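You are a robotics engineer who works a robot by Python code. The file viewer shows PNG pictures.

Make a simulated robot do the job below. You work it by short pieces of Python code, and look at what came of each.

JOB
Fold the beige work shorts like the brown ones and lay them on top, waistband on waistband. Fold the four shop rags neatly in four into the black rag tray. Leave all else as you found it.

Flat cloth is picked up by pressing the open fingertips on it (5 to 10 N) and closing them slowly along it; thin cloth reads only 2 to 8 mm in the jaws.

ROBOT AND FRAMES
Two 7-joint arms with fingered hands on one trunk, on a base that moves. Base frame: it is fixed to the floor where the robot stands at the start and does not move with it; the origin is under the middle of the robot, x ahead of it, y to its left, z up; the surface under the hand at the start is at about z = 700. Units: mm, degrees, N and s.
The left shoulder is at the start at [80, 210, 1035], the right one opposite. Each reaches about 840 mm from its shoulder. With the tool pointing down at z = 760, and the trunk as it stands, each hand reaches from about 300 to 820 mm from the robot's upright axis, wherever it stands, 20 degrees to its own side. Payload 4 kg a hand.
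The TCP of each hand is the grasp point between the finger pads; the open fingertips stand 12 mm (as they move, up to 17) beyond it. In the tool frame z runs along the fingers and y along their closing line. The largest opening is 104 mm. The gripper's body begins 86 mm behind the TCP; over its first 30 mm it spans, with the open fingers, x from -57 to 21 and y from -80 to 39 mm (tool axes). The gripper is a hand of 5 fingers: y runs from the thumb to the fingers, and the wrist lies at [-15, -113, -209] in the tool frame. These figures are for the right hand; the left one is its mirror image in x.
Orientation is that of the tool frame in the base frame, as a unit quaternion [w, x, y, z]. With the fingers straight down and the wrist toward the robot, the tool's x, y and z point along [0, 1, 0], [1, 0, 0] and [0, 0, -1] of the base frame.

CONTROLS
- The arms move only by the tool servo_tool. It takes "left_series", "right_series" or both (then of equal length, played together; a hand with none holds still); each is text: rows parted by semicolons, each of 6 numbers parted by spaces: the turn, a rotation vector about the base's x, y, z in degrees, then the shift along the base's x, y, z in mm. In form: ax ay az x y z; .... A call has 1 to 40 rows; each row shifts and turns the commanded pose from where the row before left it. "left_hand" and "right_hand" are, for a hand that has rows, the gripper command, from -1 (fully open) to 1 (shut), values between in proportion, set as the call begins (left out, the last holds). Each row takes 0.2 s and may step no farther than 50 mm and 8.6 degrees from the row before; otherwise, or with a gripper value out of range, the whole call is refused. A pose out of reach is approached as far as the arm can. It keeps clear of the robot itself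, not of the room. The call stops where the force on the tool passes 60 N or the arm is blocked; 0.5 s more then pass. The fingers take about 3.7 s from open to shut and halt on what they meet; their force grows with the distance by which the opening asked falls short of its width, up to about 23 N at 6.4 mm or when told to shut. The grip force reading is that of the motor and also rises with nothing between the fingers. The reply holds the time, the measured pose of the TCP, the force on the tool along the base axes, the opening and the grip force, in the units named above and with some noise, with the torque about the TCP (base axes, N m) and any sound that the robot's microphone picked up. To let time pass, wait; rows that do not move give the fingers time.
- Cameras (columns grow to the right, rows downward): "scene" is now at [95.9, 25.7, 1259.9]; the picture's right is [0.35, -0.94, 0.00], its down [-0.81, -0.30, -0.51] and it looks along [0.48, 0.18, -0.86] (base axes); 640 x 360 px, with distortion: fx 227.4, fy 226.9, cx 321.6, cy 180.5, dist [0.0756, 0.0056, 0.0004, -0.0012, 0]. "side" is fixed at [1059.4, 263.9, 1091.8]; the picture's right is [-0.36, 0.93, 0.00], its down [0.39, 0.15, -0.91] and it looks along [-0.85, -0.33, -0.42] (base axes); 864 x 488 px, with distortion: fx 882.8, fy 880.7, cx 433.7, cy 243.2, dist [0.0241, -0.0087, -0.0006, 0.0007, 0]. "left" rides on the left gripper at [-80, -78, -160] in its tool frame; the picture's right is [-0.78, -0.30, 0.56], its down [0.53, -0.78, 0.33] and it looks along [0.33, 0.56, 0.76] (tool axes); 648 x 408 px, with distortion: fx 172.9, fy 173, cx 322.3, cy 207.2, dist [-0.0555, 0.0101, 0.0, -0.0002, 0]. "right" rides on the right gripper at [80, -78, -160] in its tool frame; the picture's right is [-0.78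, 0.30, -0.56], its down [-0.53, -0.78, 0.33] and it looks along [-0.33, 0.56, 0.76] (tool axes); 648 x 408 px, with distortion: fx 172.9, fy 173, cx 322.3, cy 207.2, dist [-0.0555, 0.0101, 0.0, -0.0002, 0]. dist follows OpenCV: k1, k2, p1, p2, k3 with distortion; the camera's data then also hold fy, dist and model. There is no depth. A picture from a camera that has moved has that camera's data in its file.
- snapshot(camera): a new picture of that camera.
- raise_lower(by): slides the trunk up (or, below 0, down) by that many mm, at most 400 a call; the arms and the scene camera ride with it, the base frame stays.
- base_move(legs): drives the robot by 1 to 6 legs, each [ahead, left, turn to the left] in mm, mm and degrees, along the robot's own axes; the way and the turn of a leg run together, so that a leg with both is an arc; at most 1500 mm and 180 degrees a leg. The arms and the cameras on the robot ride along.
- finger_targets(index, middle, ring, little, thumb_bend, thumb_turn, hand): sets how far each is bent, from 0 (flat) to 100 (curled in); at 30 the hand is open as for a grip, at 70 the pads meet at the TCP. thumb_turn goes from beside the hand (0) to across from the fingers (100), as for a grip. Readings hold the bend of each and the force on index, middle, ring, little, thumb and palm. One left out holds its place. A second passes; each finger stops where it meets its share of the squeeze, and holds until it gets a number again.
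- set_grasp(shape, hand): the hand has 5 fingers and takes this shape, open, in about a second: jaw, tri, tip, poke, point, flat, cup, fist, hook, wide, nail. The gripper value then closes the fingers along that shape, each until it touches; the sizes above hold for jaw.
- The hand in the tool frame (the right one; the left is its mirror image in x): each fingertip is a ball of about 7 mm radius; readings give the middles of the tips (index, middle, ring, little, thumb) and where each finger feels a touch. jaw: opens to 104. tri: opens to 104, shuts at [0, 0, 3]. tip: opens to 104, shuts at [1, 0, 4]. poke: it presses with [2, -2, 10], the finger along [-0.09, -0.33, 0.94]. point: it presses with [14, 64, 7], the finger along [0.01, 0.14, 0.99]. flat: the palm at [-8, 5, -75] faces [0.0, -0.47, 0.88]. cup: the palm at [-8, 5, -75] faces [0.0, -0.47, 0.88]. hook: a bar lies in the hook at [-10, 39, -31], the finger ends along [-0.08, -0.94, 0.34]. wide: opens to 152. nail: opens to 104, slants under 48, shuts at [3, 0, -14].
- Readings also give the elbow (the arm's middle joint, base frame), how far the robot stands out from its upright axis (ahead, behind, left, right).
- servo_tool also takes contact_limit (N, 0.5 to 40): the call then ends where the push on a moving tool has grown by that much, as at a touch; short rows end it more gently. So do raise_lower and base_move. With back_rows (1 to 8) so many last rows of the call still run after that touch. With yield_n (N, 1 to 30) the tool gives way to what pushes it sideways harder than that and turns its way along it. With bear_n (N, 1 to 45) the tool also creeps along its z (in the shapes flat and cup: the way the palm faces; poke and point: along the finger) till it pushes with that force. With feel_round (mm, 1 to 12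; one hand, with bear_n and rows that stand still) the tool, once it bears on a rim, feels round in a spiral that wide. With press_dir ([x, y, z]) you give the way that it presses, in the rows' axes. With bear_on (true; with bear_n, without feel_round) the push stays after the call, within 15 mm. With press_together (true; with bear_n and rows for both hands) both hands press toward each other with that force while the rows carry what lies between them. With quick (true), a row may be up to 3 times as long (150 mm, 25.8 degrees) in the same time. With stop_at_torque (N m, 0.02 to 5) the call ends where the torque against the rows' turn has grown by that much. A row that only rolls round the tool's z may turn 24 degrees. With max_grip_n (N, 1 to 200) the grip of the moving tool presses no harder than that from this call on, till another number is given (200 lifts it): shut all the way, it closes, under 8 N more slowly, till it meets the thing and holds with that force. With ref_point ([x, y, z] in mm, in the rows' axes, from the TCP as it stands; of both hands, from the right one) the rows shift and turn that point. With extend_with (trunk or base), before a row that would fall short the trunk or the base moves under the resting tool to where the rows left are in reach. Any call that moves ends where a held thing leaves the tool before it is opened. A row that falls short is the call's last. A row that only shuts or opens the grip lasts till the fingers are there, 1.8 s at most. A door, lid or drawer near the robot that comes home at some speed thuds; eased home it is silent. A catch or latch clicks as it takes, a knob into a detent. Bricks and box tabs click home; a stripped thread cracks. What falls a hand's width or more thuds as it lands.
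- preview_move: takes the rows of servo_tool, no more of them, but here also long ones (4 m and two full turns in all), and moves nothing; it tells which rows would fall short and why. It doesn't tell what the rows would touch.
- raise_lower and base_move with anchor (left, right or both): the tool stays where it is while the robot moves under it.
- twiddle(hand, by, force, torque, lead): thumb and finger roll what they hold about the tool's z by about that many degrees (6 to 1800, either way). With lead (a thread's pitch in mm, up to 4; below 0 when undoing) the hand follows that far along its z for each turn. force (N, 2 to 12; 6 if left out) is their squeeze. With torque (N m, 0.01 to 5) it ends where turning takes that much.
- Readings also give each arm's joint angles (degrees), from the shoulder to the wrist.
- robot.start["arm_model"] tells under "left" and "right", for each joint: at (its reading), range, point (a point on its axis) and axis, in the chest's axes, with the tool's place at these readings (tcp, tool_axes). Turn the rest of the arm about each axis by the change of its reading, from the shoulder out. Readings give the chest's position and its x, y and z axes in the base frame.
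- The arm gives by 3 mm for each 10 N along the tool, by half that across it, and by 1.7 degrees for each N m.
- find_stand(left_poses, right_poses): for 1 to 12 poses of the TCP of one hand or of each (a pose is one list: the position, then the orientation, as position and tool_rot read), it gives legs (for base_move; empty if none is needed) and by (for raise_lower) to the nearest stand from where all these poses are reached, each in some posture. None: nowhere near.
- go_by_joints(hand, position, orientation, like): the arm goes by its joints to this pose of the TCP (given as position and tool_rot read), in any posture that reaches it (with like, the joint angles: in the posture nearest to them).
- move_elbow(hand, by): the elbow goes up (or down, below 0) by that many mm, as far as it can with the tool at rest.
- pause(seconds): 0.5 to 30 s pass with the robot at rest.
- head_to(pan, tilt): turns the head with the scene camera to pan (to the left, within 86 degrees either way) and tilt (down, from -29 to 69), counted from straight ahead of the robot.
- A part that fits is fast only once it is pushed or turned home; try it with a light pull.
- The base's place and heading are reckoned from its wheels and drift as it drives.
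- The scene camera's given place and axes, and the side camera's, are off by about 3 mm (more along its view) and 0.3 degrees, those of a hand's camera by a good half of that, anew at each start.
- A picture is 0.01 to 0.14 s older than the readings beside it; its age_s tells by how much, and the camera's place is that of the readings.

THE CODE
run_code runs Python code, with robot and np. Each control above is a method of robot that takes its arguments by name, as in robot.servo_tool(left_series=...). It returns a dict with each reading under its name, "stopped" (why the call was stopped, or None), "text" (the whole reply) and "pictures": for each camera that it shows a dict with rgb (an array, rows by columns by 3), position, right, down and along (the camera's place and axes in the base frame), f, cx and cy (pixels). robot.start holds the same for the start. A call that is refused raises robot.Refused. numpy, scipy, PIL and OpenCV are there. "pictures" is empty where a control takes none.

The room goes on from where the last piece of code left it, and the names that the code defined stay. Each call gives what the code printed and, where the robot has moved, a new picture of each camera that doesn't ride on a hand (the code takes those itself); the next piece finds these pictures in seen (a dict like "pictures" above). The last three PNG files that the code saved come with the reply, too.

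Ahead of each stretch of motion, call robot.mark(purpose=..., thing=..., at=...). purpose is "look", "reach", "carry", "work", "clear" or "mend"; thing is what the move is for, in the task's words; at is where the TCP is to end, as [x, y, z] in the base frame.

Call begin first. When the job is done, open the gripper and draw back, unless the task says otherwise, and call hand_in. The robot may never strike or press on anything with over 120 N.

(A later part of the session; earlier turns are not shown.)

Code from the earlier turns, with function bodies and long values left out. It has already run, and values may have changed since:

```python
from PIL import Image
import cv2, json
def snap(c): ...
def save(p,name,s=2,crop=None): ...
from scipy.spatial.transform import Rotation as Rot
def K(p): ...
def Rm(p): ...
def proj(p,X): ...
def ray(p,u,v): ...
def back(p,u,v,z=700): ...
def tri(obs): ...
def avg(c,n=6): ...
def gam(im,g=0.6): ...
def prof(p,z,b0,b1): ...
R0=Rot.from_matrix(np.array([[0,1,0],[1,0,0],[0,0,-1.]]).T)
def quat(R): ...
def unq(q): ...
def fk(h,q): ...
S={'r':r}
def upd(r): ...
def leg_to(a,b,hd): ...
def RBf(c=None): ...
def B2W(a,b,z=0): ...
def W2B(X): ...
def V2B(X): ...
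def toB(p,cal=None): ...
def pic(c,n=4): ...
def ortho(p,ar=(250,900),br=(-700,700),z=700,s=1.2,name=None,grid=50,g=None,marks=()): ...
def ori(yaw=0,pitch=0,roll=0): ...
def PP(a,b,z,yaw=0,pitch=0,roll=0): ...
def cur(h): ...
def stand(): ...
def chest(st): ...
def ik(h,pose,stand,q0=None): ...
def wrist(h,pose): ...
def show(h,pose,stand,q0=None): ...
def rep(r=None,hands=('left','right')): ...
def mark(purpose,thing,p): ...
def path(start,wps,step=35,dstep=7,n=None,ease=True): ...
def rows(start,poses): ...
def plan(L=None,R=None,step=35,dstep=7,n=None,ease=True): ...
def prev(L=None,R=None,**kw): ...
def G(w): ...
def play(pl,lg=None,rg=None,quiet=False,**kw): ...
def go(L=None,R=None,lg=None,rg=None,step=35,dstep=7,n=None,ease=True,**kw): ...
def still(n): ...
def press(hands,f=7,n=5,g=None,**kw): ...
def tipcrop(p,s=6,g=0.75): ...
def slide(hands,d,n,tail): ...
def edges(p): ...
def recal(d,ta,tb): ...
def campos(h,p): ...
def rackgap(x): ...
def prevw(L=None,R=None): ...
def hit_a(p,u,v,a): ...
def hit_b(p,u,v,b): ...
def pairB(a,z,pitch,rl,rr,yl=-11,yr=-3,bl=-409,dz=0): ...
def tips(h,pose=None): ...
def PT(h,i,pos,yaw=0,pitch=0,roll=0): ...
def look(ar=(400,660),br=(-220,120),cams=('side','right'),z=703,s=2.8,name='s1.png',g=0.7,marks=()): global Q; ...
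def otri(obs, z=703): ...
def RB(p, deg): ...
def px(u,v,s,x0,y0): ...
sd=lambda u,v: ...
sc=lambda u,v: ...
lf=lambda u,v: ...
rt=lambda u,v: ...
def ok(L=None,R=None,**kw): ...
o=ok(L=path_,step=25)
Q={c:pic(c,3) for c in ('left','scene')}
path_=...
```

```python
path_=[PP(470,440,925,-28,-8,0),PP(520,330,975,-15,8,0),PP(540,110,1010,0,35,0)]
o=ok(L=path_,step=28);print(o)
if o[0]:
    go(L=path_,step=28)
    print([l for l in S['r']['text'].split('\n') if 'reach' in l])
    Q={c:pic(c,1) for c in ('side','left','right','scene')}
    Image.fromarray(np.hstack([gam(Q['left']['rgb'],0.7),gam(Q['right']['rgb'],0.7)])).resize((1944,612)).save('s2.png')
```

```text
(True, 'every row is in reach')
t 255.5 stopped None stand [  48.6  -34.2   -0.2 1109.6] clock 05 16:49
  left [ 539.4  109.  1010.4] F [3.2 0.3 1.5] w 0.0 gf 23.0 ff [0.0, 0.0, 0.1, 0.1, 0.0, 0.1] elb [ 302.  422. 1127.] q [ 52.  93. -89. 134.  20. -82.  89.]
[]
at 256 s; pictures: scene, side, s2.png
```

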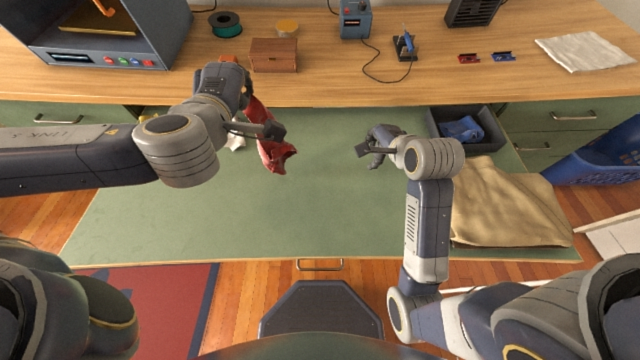

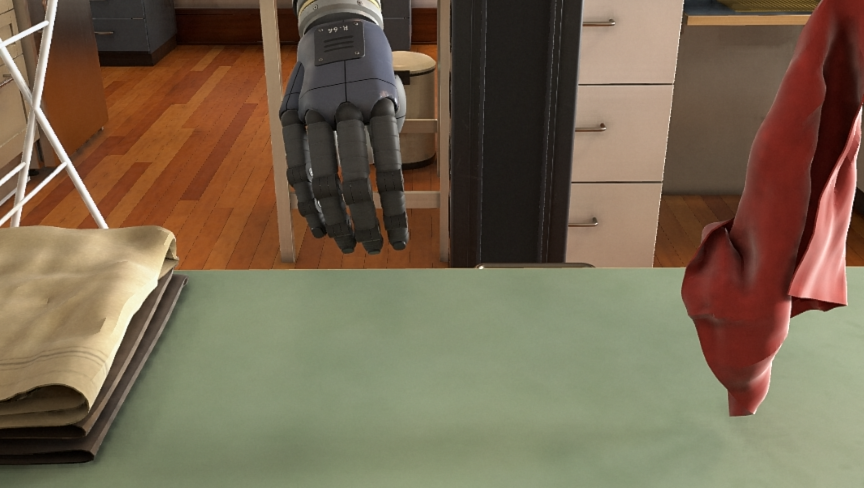

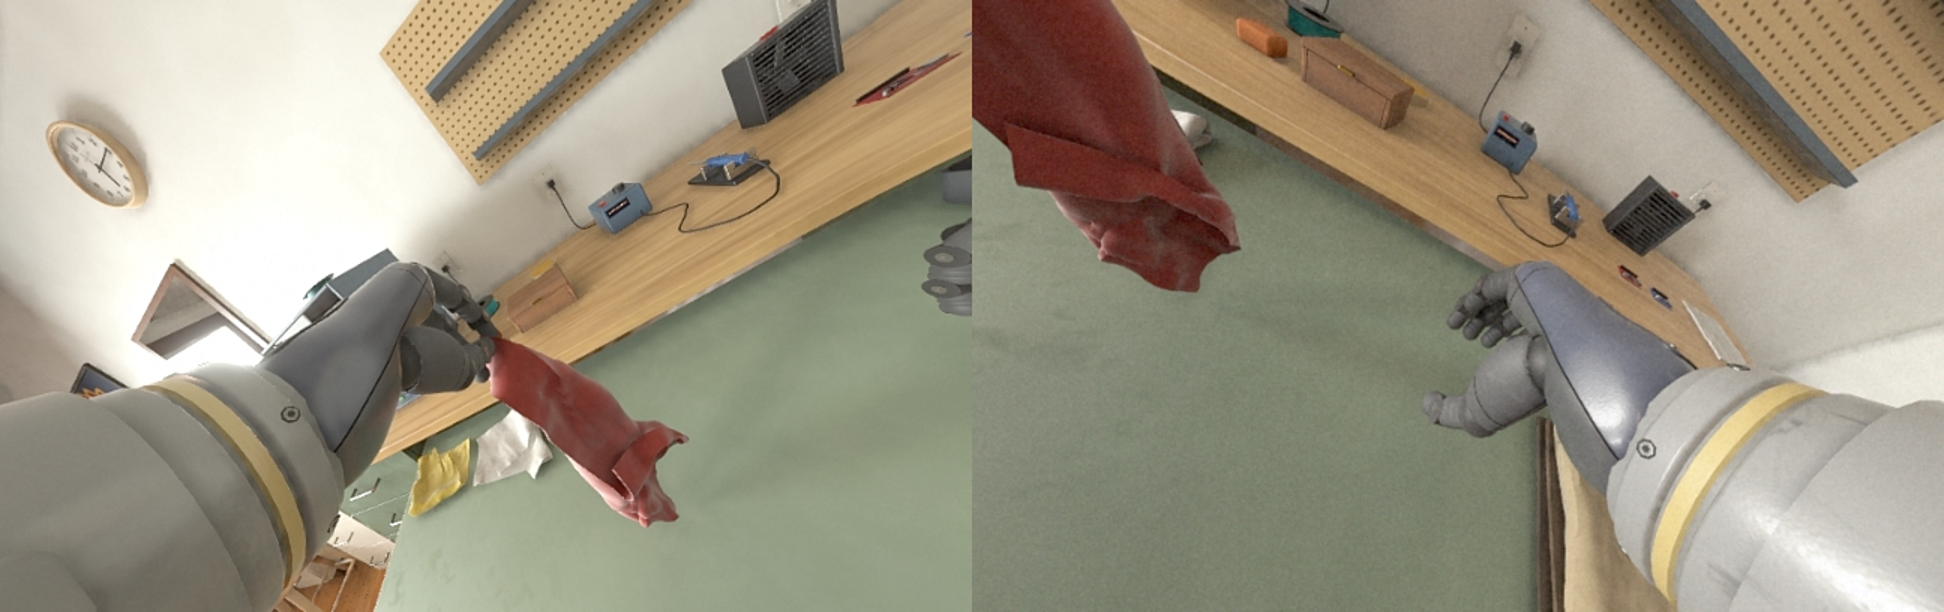

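```python
import time
time.sleep(1.5)
Q={c:pic(c,3) for c in ('side','left','right','scene')}
a=cv2.resize(gam(Q['side']['rgb'],0.7)[0:440,660:864],None,fx=2.6,fy=2.6,interpolation=cv2.INTER_CUBIC)
b=cv2.resize(gam(Q['scene']['rgb'],0.7)[70:185,225:315],None,fx=10,fy=10,interpolation=cv2.INTER_CUBIC)
Image.fromarray(np.hstack([a,b[:a.shape[0]]])).save('s1.png')
save(gam(Q['left']['rgb'],0.7),'s2.png',s=7,crop=(310,200,490,370))
save(gam(Q['right']['rgb'],0.6),'s3.png',s=5,crop=(0,0,220,220))
```

```text
at 258 s; pictures: s1.png, s2.png, s3.png
```

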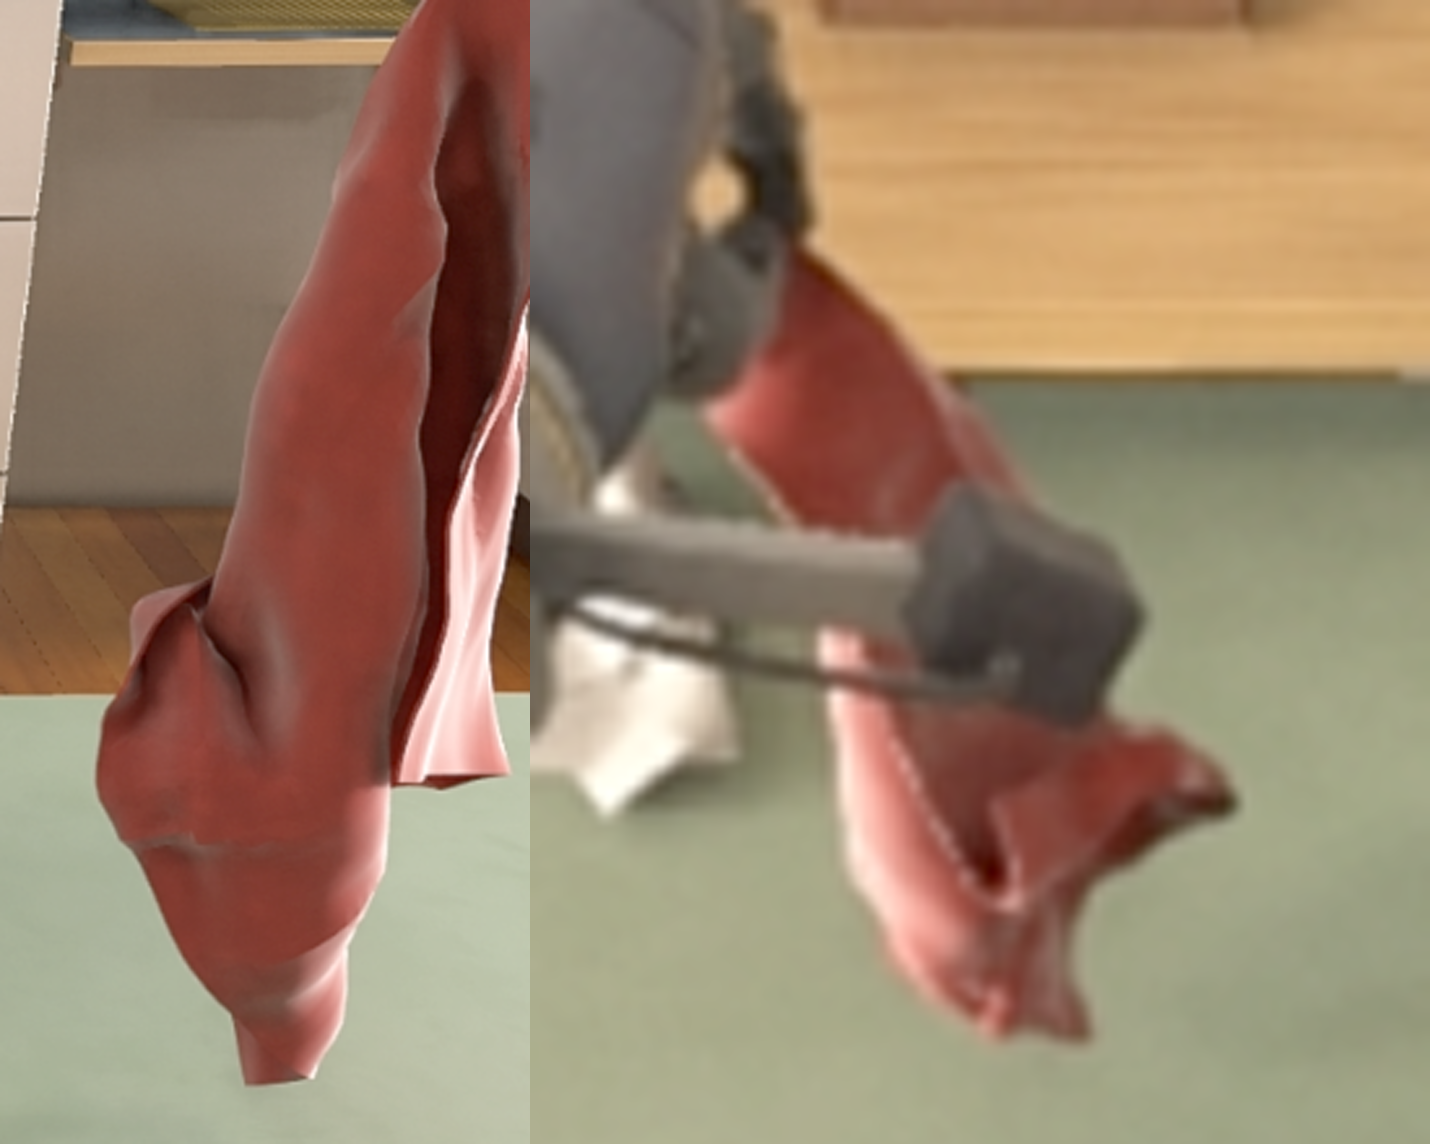

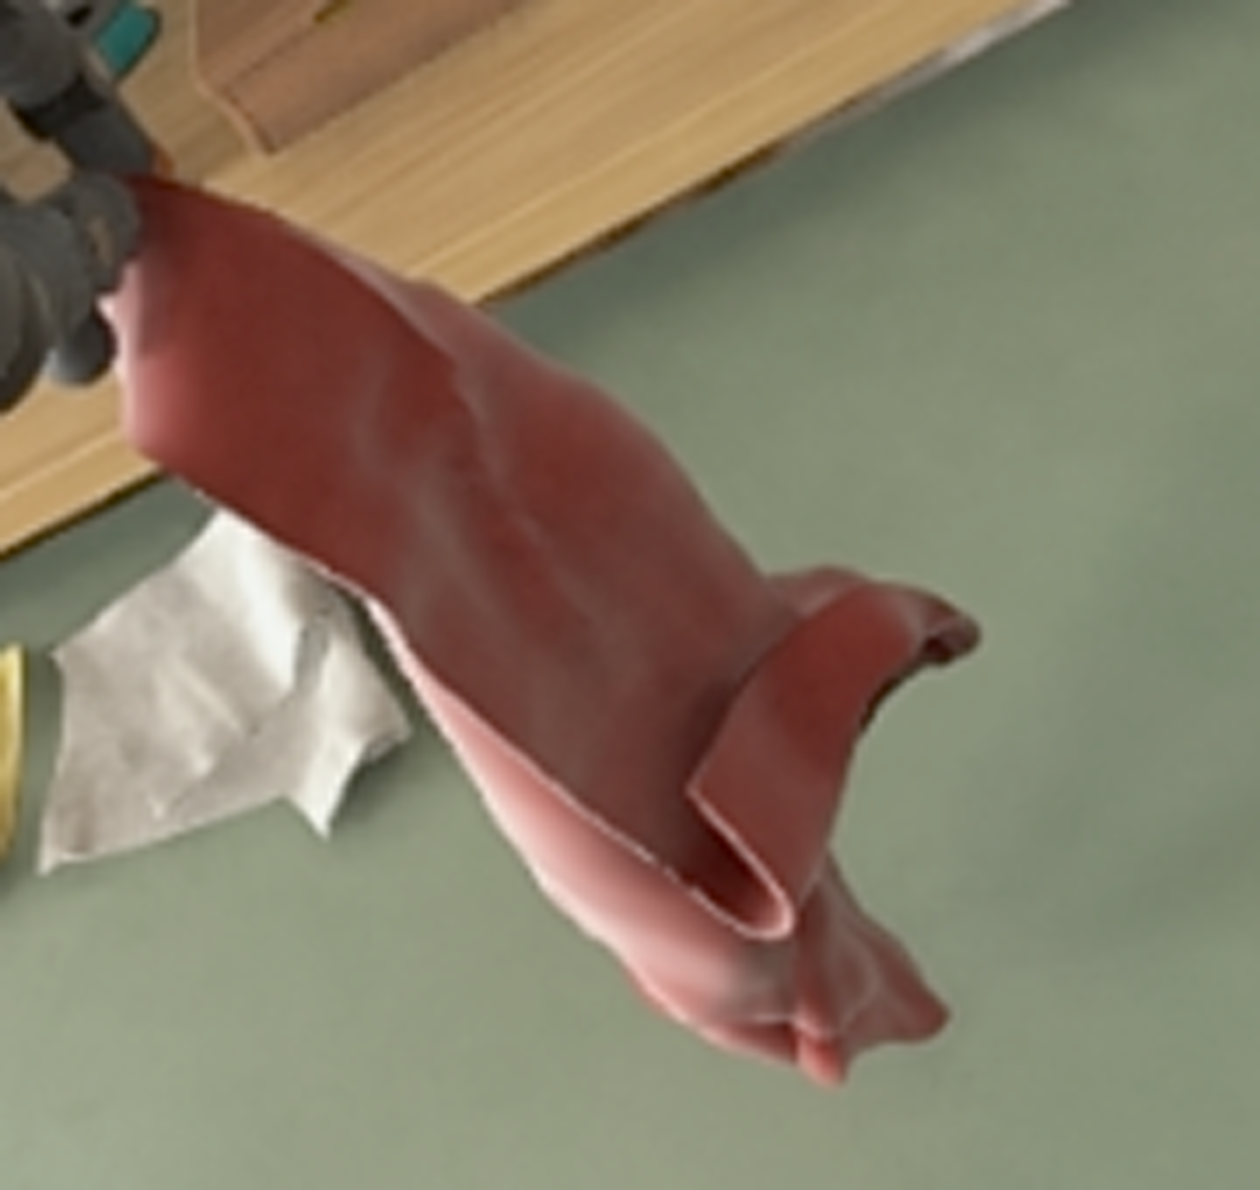

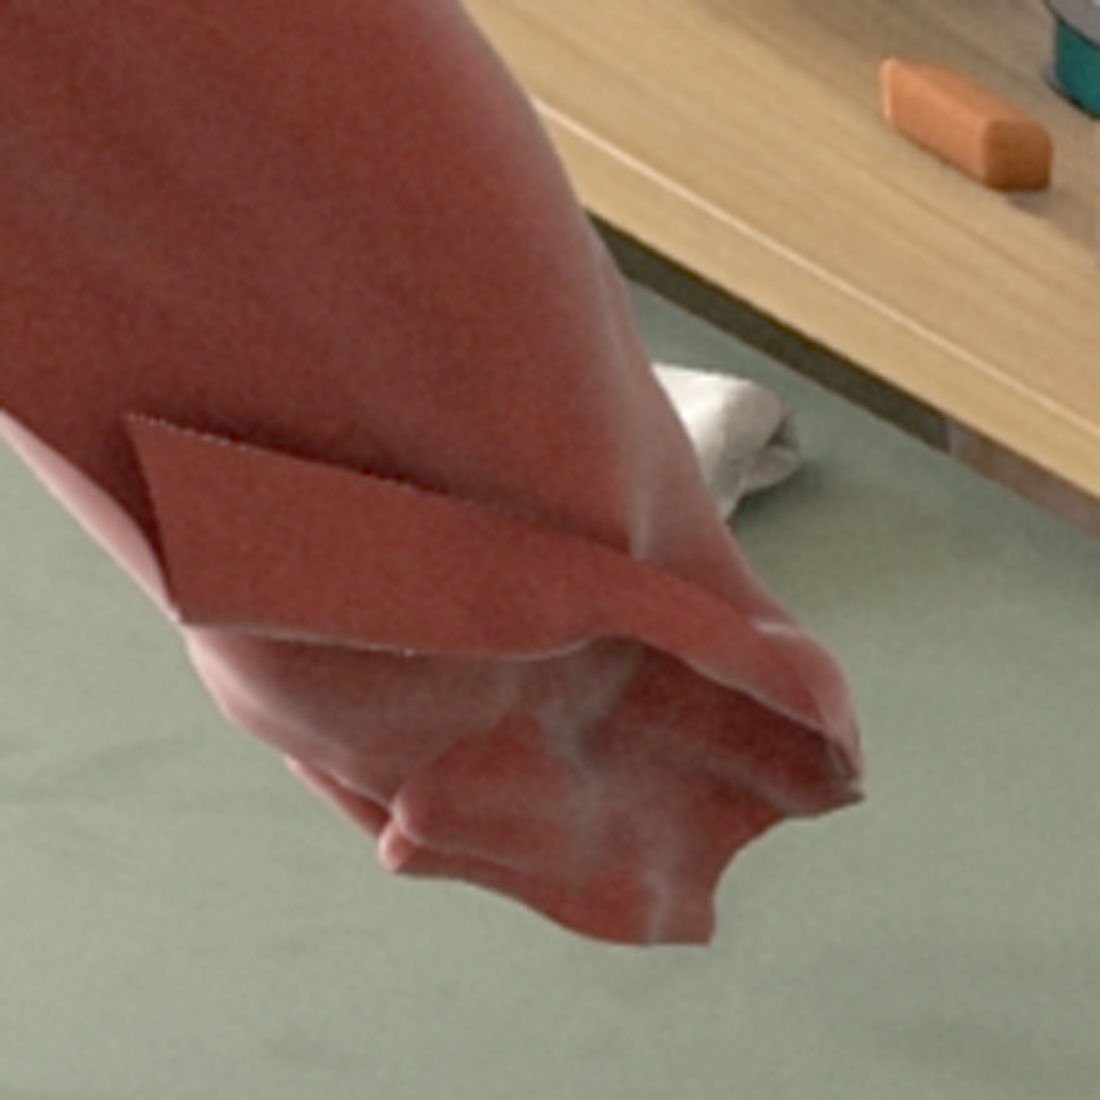

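```python
sc=lambda u,v:(Q['scene'],*px(u-530,v,10,225,70)); lf=lambda u,v:(Q['left'],*px(u,v,7,310,200)); rt=lambda u,v:(Q['right'],*px(u,v,5,0,0)); sd=lambda u,v:(Q['side'],*px(u,v,2.6,660,0))
print('C3',tri([lf(690,792),rt(128,412),sc(992,800)]))
print('U bottom',tri([lf(785,930),rt(180,622),sc(1010,905)]))
print('cuff far',tri([lf(978,640),rt(863,795),sc(1238,800)]))
print('bottom',tri([lf(947,1018),rt(712,943),sc(1090,1040),sd(246,1084)]))
print('bottom2',tri([lf(835,1083),rt(390,868),sc(995,1037)]))
# edges: match by epipolar search between two drawn curves
def curve3(pa,ca,pb,cb):
    ca=np.array(ca,float);cb=np.array(cb,float)
    dense=np.vstack([np.linspace(cb[i],cb[i+1],30) for i in range(len(cb)-1)])
    for u in ca:
        best=min(((sum(np.abs(e).sum() for e in t[1]),t[0]) for t in (tri([pa(*u),pb(*d)]) for d in dense)),key=lambda x:x[0])
        print('  ',best[1].round(1),round(best[0],1))
print('top edge of tab');curve3(lf,[(715,735),(750,680),(800,625)],rt,[(128,412),(380,483),(640,555),(750,615),(850,740)])
print('side edge of sheet');curve3(lf,[(700,890),(640,850),(560,795)],rt,[(180,622),(150,545),(90,490),(0,408)])
print('cuff bottom');curve3(lf,[(820,865),(845,790),(870,715)],rt,[(180,622),(400,652),(520,657),(620,638),(700,670),(830,740)])
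```

```text
C3 (array([520. ,  89.2, 873.5]), [array([-2.1,  1. ]), array([ 0.7, -0.3]), array([1.1, 0.1])])
U bottom (array([507.7,  88.5, 845.6]), [array([-1.8,  1.7]), array([ 1.2, -0.6]), array([ 1.1, -0. ])])
cuff far (array([571.2,  35.2, 803.9]), [array([-1.5,  1. ]), array([ 0.9, -3.1]), array([1.2, 1.3])])
bottom (array([553.6,  91.5, 707. ]), [array([-3.7, -2.8]), array([-2.7,  2.1]), array([1.3, 0.1]), array([-0.4,  0.1])])
bottom2 (array([515.1, 107.6, 769.2]), [array([-1.5,  1.5]), array([ 1. , -0.9]), array([1.1, 0.1])])
top edge of tab
   [531.3  79.6 868.8] 0.3
   [542.   70.6 864. ] 0.1
   [587.5  64.8 808.6] 0.1
side edge of sheet
   [513.2  94.6 857.5] 0.1
   [515.9  99.8 867.9] 3.7
   [526.9 113.  862.3] 22.4
cuff bottom
   [518.   75.8 844.1] 0.1
   [529.4  66.4 842.9] 0.1
   [537.1  55.5 848.8] 0.2
at 258 s; pictures: none, as the robot has not moved
```

```python
def PZ(a,b,z,yaw=0,tilt=0,side=0):
    return (np.array([a,b,z],float),Rot.from_euler('z',yaw,degrees=True)*Rot.from_euler('y',-tilt,degrees=True)*Rot.from_euler('x',side,degrees=True)*R0)
path_=[PZ(530,90,1015,-50,35),PZ(515,65,1016,-105,35)]
o=ok(L=path_,step=25,dstep=6);print(o)
if o[0]:
    mark('carry','red rag: turn its free corner to the right hand',(515,65,1016))
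    go(L=path_,step=25,dstep=6)
    time.sleep(1.5)
    Q={c:pic(c,2) for c in ('side','left','right','scene')}
    Image.fromarray(np.hstack([gam(Q['left']['rgb'],0.7),gam(Q['right']['rgb'],0.7)])).resize((1944,612)).save('s2.png')
    a=cv2.resize(gam(Q['side']['rgb'],0.7)[0:440,600:864],None,fx=2.6,fy=2.6,interpolation=cv2.INTER_CUBIC)
    b=cv2.resize(gam(Q['scene']['rgb'],0.7)[75:190,240:330],None,fx=10,fy=10,interpolation=cv2.INTER_CUBIC)
    Image.fromarray(np.hstack([a,b[:a.shape[0]]])).save('s1.png')
```

```text
(True, 'every row is in reach')
t 265.9 stopped None stand [  48.5  -34.1   -0.2 1110.1] clock 05 16:51
  left [ 515.1   65.1 1014.5] F [-0.1  0.7  2.3] w 0.0 gf 22.2 ff [0.1, 0.1, 0.0, 0.0, 0.1, 0.1] elb [332. 365. 990.] q [ 41.  68. -54.  73. 128. -95. -66.]
at 267 s; pictures: scene, side, s2.png, s1.png
```

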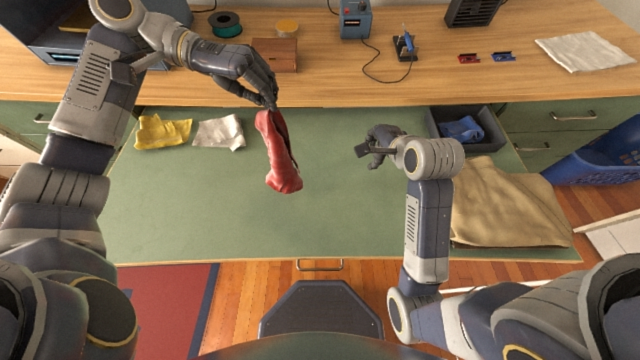

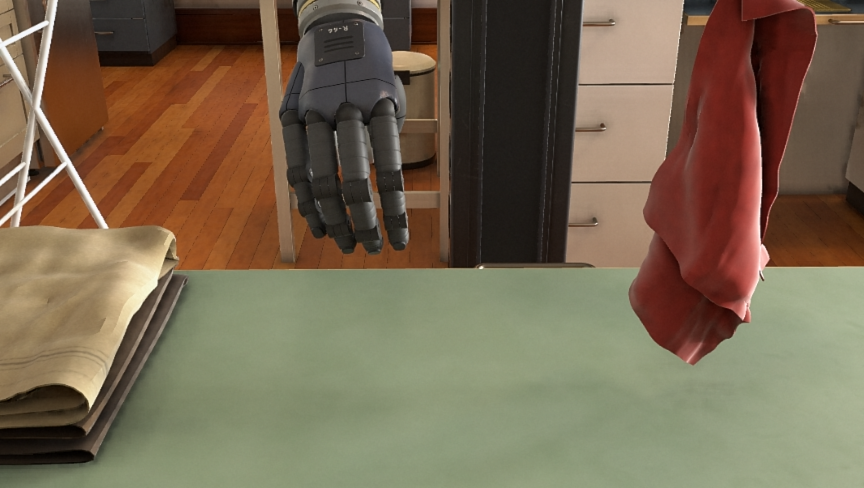

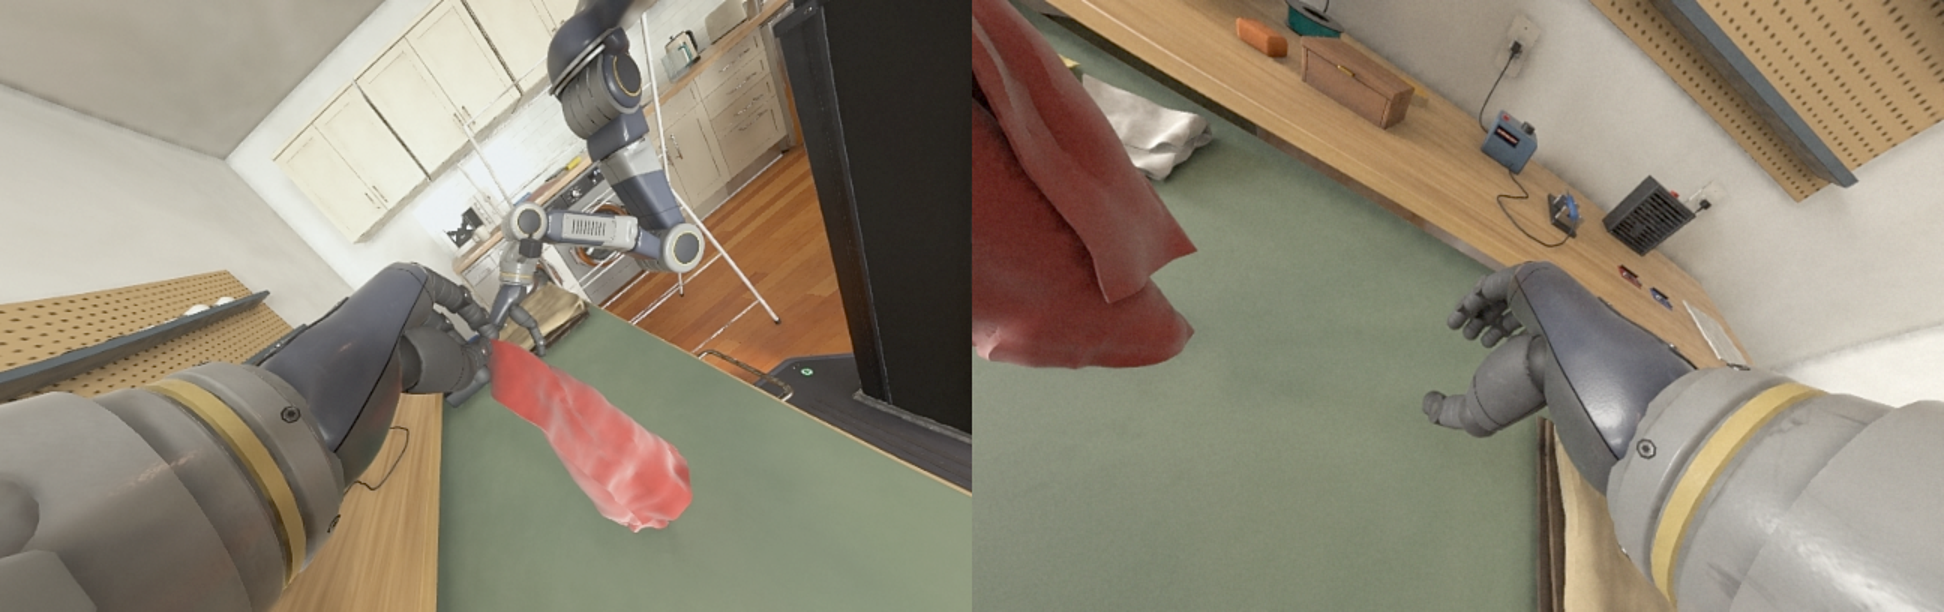

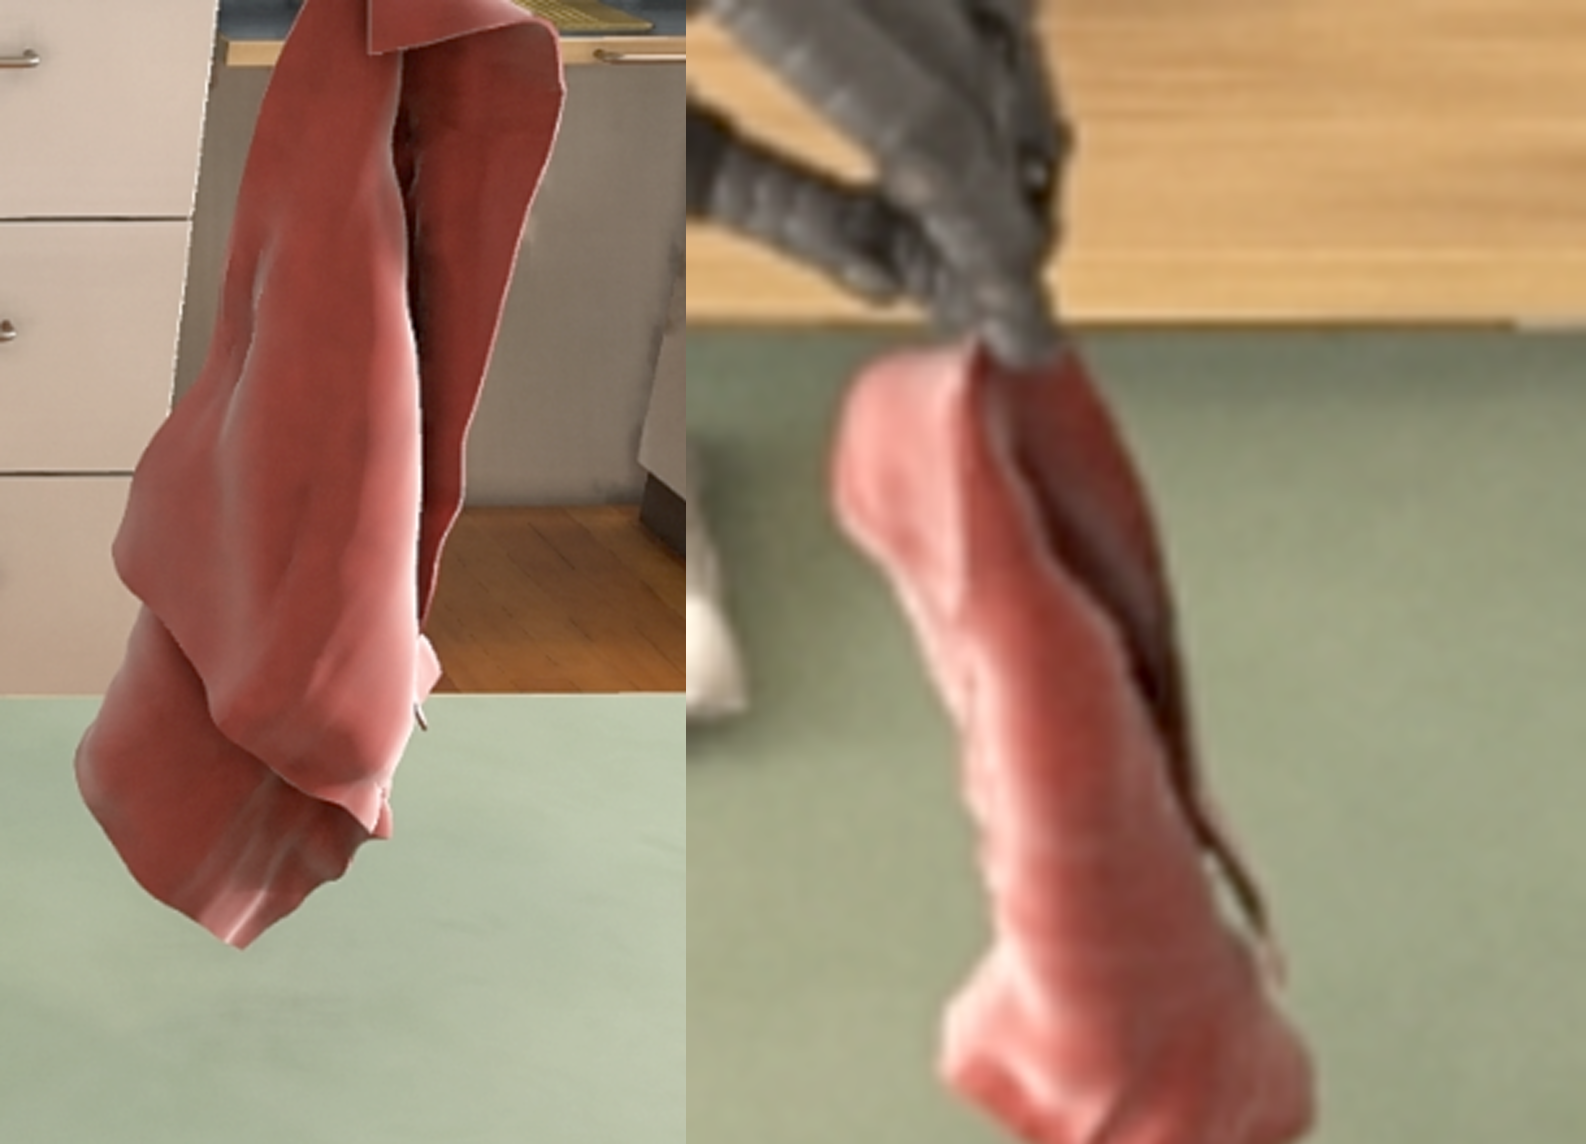

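```python
Q={c:pic(c,4) for c in ('side','left','right','scene')}
save(gam(Q['right']['rgb'],0.55),'s1.png',s=5,crop=(0,0,200,270))
save(gam(Q['scene']['rgb'],0.6),'s2.png',s=13,crop=(245,100,320,200))
```

```text
at 267 s; pictures: s1.png, s2.png
```

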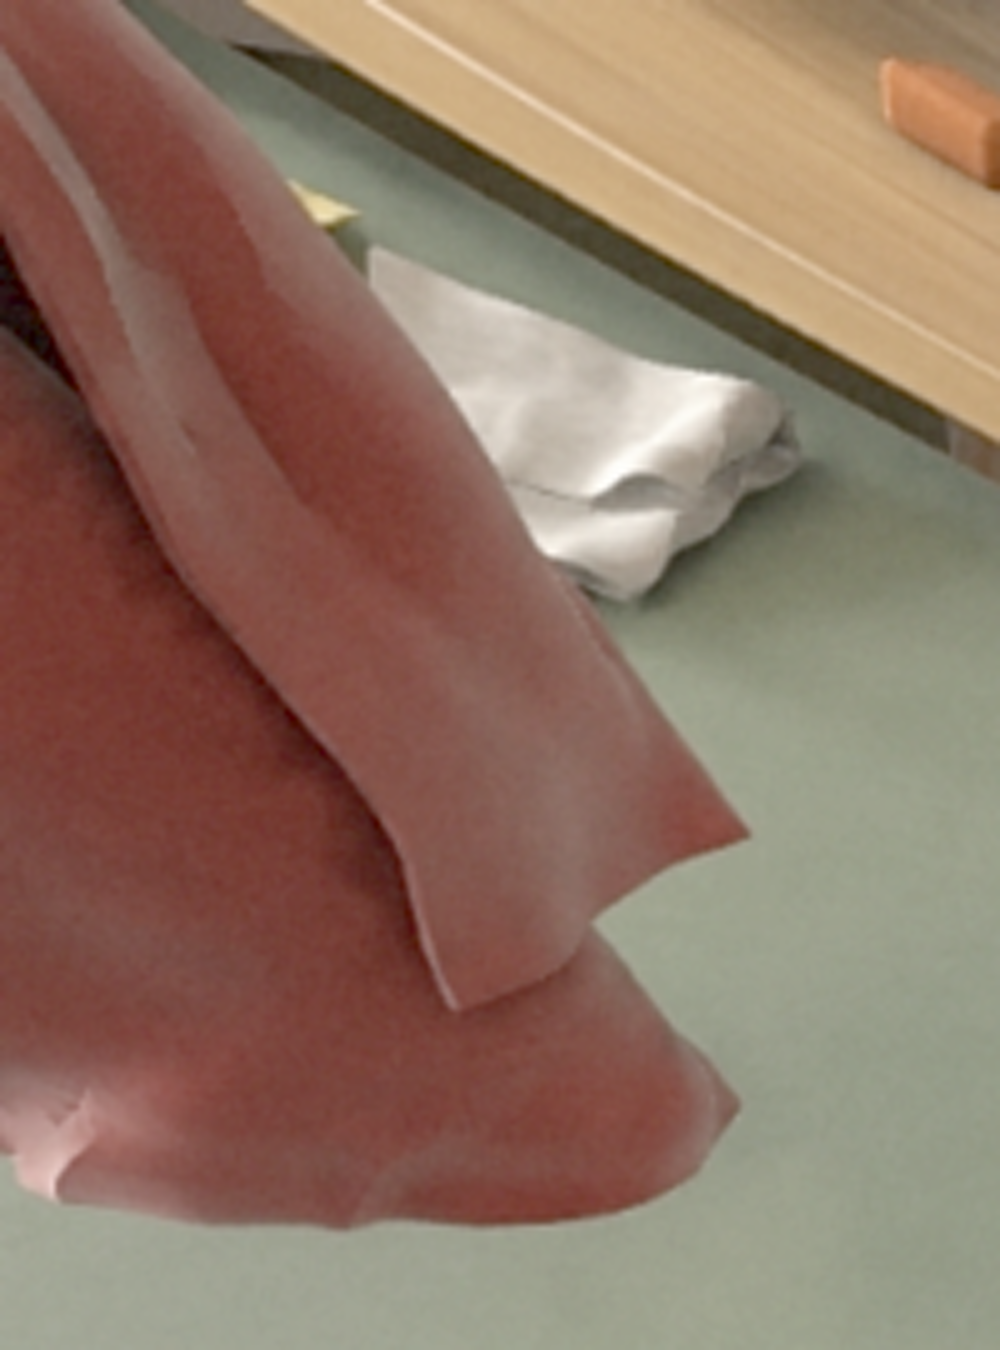

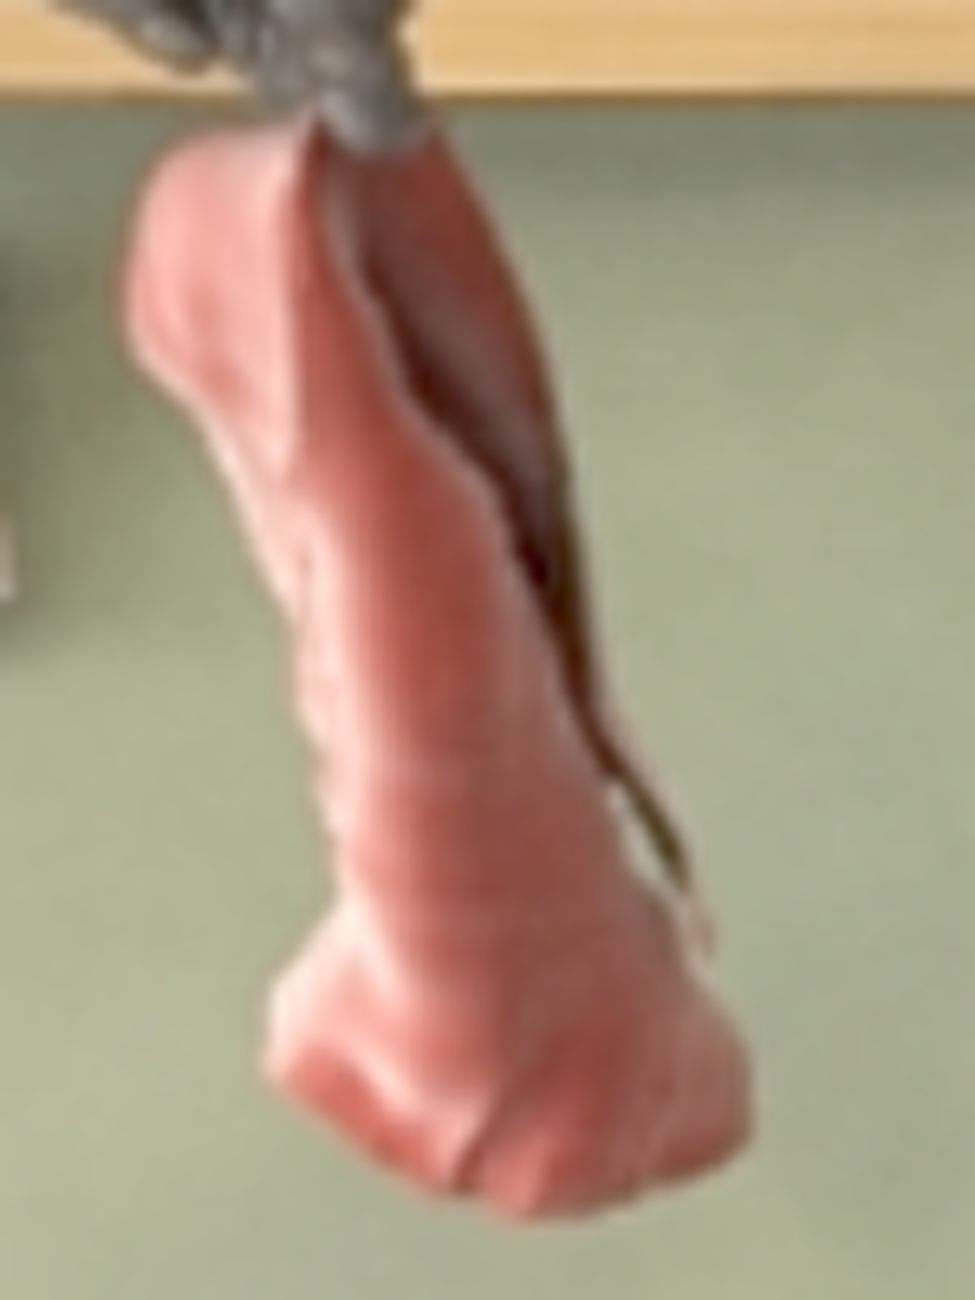

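```python
sc=lambda u,v:(Q['scene'],*px(u,v,13,245,100)); rt=lambda u,v:(Q['right'],*px(u,v,5,0,0)); sd=lambda u,v:(Q['side'],*px(u,v,2.6,600,0))
print(Q['right']['position'],Q['scene']['position'])
print('C1 scene+right',tri([rt(457,1008),sc(712,960)]))
print('C1 side+right',tri([rt(457,1008),sd(115,555)]))
print('bend side+right',tri([rt(750,835),sd(215,720)]))
print('bottom edge');curve3(rt,[(457,1008),(540,975),(595,915),(660,870),(750,835)],sd,[(130,490),(113,550),(135,595),(175,640),(205,685),(215,720),(260,760),(320,798),(372,832)])
print('free edge');curve3(rt,[(410,870),(370,800),(270,690),(180,570),(80,395)],sc,[(712,960),(680,870),(610,770),(570,690),(555,540),(530,400),(450,200)])
print('body');curve3(rt,[(740,1105),(690,1170),(560,1222),(350,1228)],sd,[(140,610),(100,700),(76,765),(100,830),(160,900),(240,948),(340,870)])
```

```text
[ 415.8 -116.5 1006.9] [ 151.6  -34.9 1335.6]
C1 scene+right (array([471.4,  20.1, 834.6]), [array([ 0.3, -1.6]), array([0.2, 0.5])])
C1 side+right (array([470.4,  18.7, 833.4]), [array([1.6, 0.9]), array([ 1.1, -0.8])])
bend side+right (array([535.5,  32.6, 812.7]), [array([0.6, 0.5]), array([ 0.8, -0.5])])
bottom edge
   [490.3  69.3 770.7] 0.0
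   [480.9  17.8 832.5] 0.0
   [515.9  58.8 785.5] 0.0
   [529.2  54.  792.6] 0.2
   [533.8  31.1 815.8] 0.0
free edge
   [479.5  25.  854.8] 0.0
   [483.2  29.5 863.3] 0.3
   [484.8  34.6 877.5] 0.5
   [488.4  39.3 889.9] 0.1
   [494.   42.2 905.8] 0.6
body
   [492.1   8.2 778.4] 0.0
   [479.1  12.4 764.7] 0.0
   [459.   19.1 770.9] 0.0
   [454.9  89.7 702.7] 0.3
at 267 s; pictures: none, as the robot has not moved
```

```python
def unit(v): v=np.array(v,float);return v/np.linalg.norm(v)
def corner_pose(C,e1,e2,lean=22,inset=(13,13),off=9,backoff=0,sgn=1):
    # e1: along the edge toward the holding hand, e2: along the other edge; fingers on the side sgn*(e2 x e1)
    e1=unit(e1);e2=unit(e2-np.dot(e2,e1)*e1);c,s=np.cos(np.radians(lean)),np.sin(np.radians(lean))
    z=c*e2-s*e1;x=c*e1+s*e2;y=np.cross(z,x)
    P=np.array(C,float)+inset[0]*e1+inset[1]*e2
    return (P-3.5*z-3*x+off*y-backoff*z,Rot.from_matrix(np.c_[x,y,z]))
Lp=PZ(515,15,1016,-65,35)
Rz=Rot.from_euler('z',40,degrees=True);c0=cur('left')[0]
C=Rz.apply(np.array([471,19,834.])-c0)+Lp[0];e1=Rz.apply([0.3,0.3,0.9]);e2=Rz.apply([0.96,0.05,-0.25])
Rp=corner_pose(C,e1,e2,backoff=50);print(C,Rp[0],Rp[1].as_matrix().round(2))
Rg=corner_pose(C,e1,e2)
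print(ok(L=[Lp],R=[Rp],step=25,dstep=6))
print(ok(L=[Lp,Lp,PZ(500,70,975,-85,30)],R=[Rp,Rg,PP(500,-130,965,0,35,10)],step=30,dstep=7))
show('right',Rg,stand());
```

```text
[510.9 -48.7 835.5] [491.7 -65.4 877.6] [[ 0.3  0.7  0.6]
 [ 0.6 -0.7  0.4]
 [ 0.7  0.3 -0.6]]
(True, 'every row is in reach')
(True, 'every row is in reach')
right [523.8 -44.2 845.6] err 0.0 q [-22.  -0. -23. 111. -52. -63. 101.] elb [ 111. -260.  810.] wr [305. -68. 937.] d 306
at 267 s; pictures: scene, side
```

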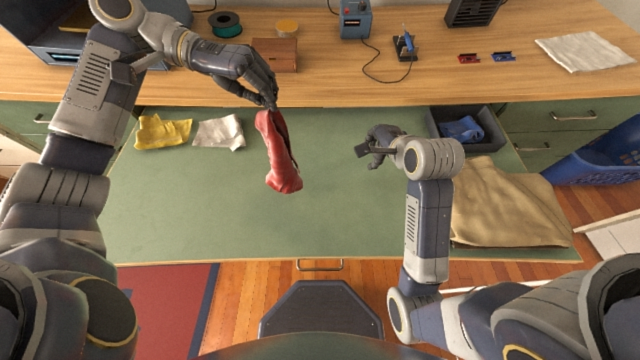

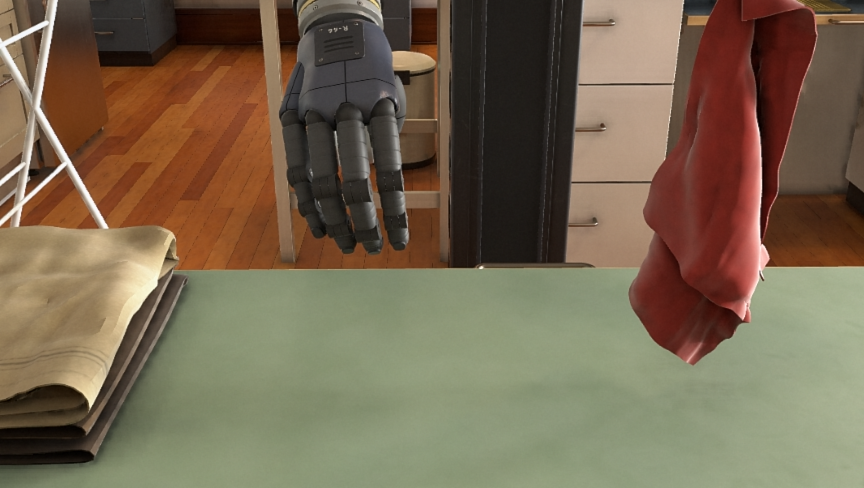

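```python
mark('reach','red rag: free neighbouring corner',Rg[0])
go(L=[Lp],R=[Rp],rg=G(26),step=20,dstep=6)
time.sleep(1.5)
Q={c:pic(c,3) for c in ('side','left','right','scene')}
def mk(p,pts,s,crop,g=0.6):
    im=cv2.resize(gam(p['rgb'],g)[crop[1]:crop[3],crop[0]:crop[2]],None,fx=s,fy=s,interpolation=cv2.INTER_CUBIC)
    for X in pts:
        u,v=proj(p,np.array(X,float))[0]
        if np.isfinite(u): cv2.circle(im,(int((u-crop[0]+0.5)*s),int((v-crop[1]+0.5)*s)),5,(0,255,255),1,cv2.LINE_AA)
    return im
Image.fromarray(mk(Q['right'],[C],6,(190,130,400,330))).save('s1.png')
Image.fromarray(mk(Q['side'],[C],4,(470,0,780,380))).save('s2.png')
Image.fromarray(mk(Q['left'],[C],6,(300,170,510,370))).save('s3.png')
```

```text
t 269.5 stopped None stand [  48.5  -34.1   -0.2 1111.5] clock 05 16:53
  left [ 514.6   14.  1016.3] F [1.1 1.6 0.2] w 0.0 gf 23.0 ff [0.1, 0.0, 0.0, 0.1, 0.1, 0.0] elb [264. 405. 970.] q [ 57.  63. -66. 111.  97. -52. -24.]
  right [491.4 -64.9 877.6] F [-1.2 -1.   0.4] w 25.3 gf 0.1 ff [0.1, 0.0, 0.0, 0.1, 0.1, 0.1] elb [  95. -280.  815.] q [-44.  -5.  -4. 122. -53. -68.  98.]
at 271 s; pictures: scene, side, s1.png, s2.png, s3.png
```

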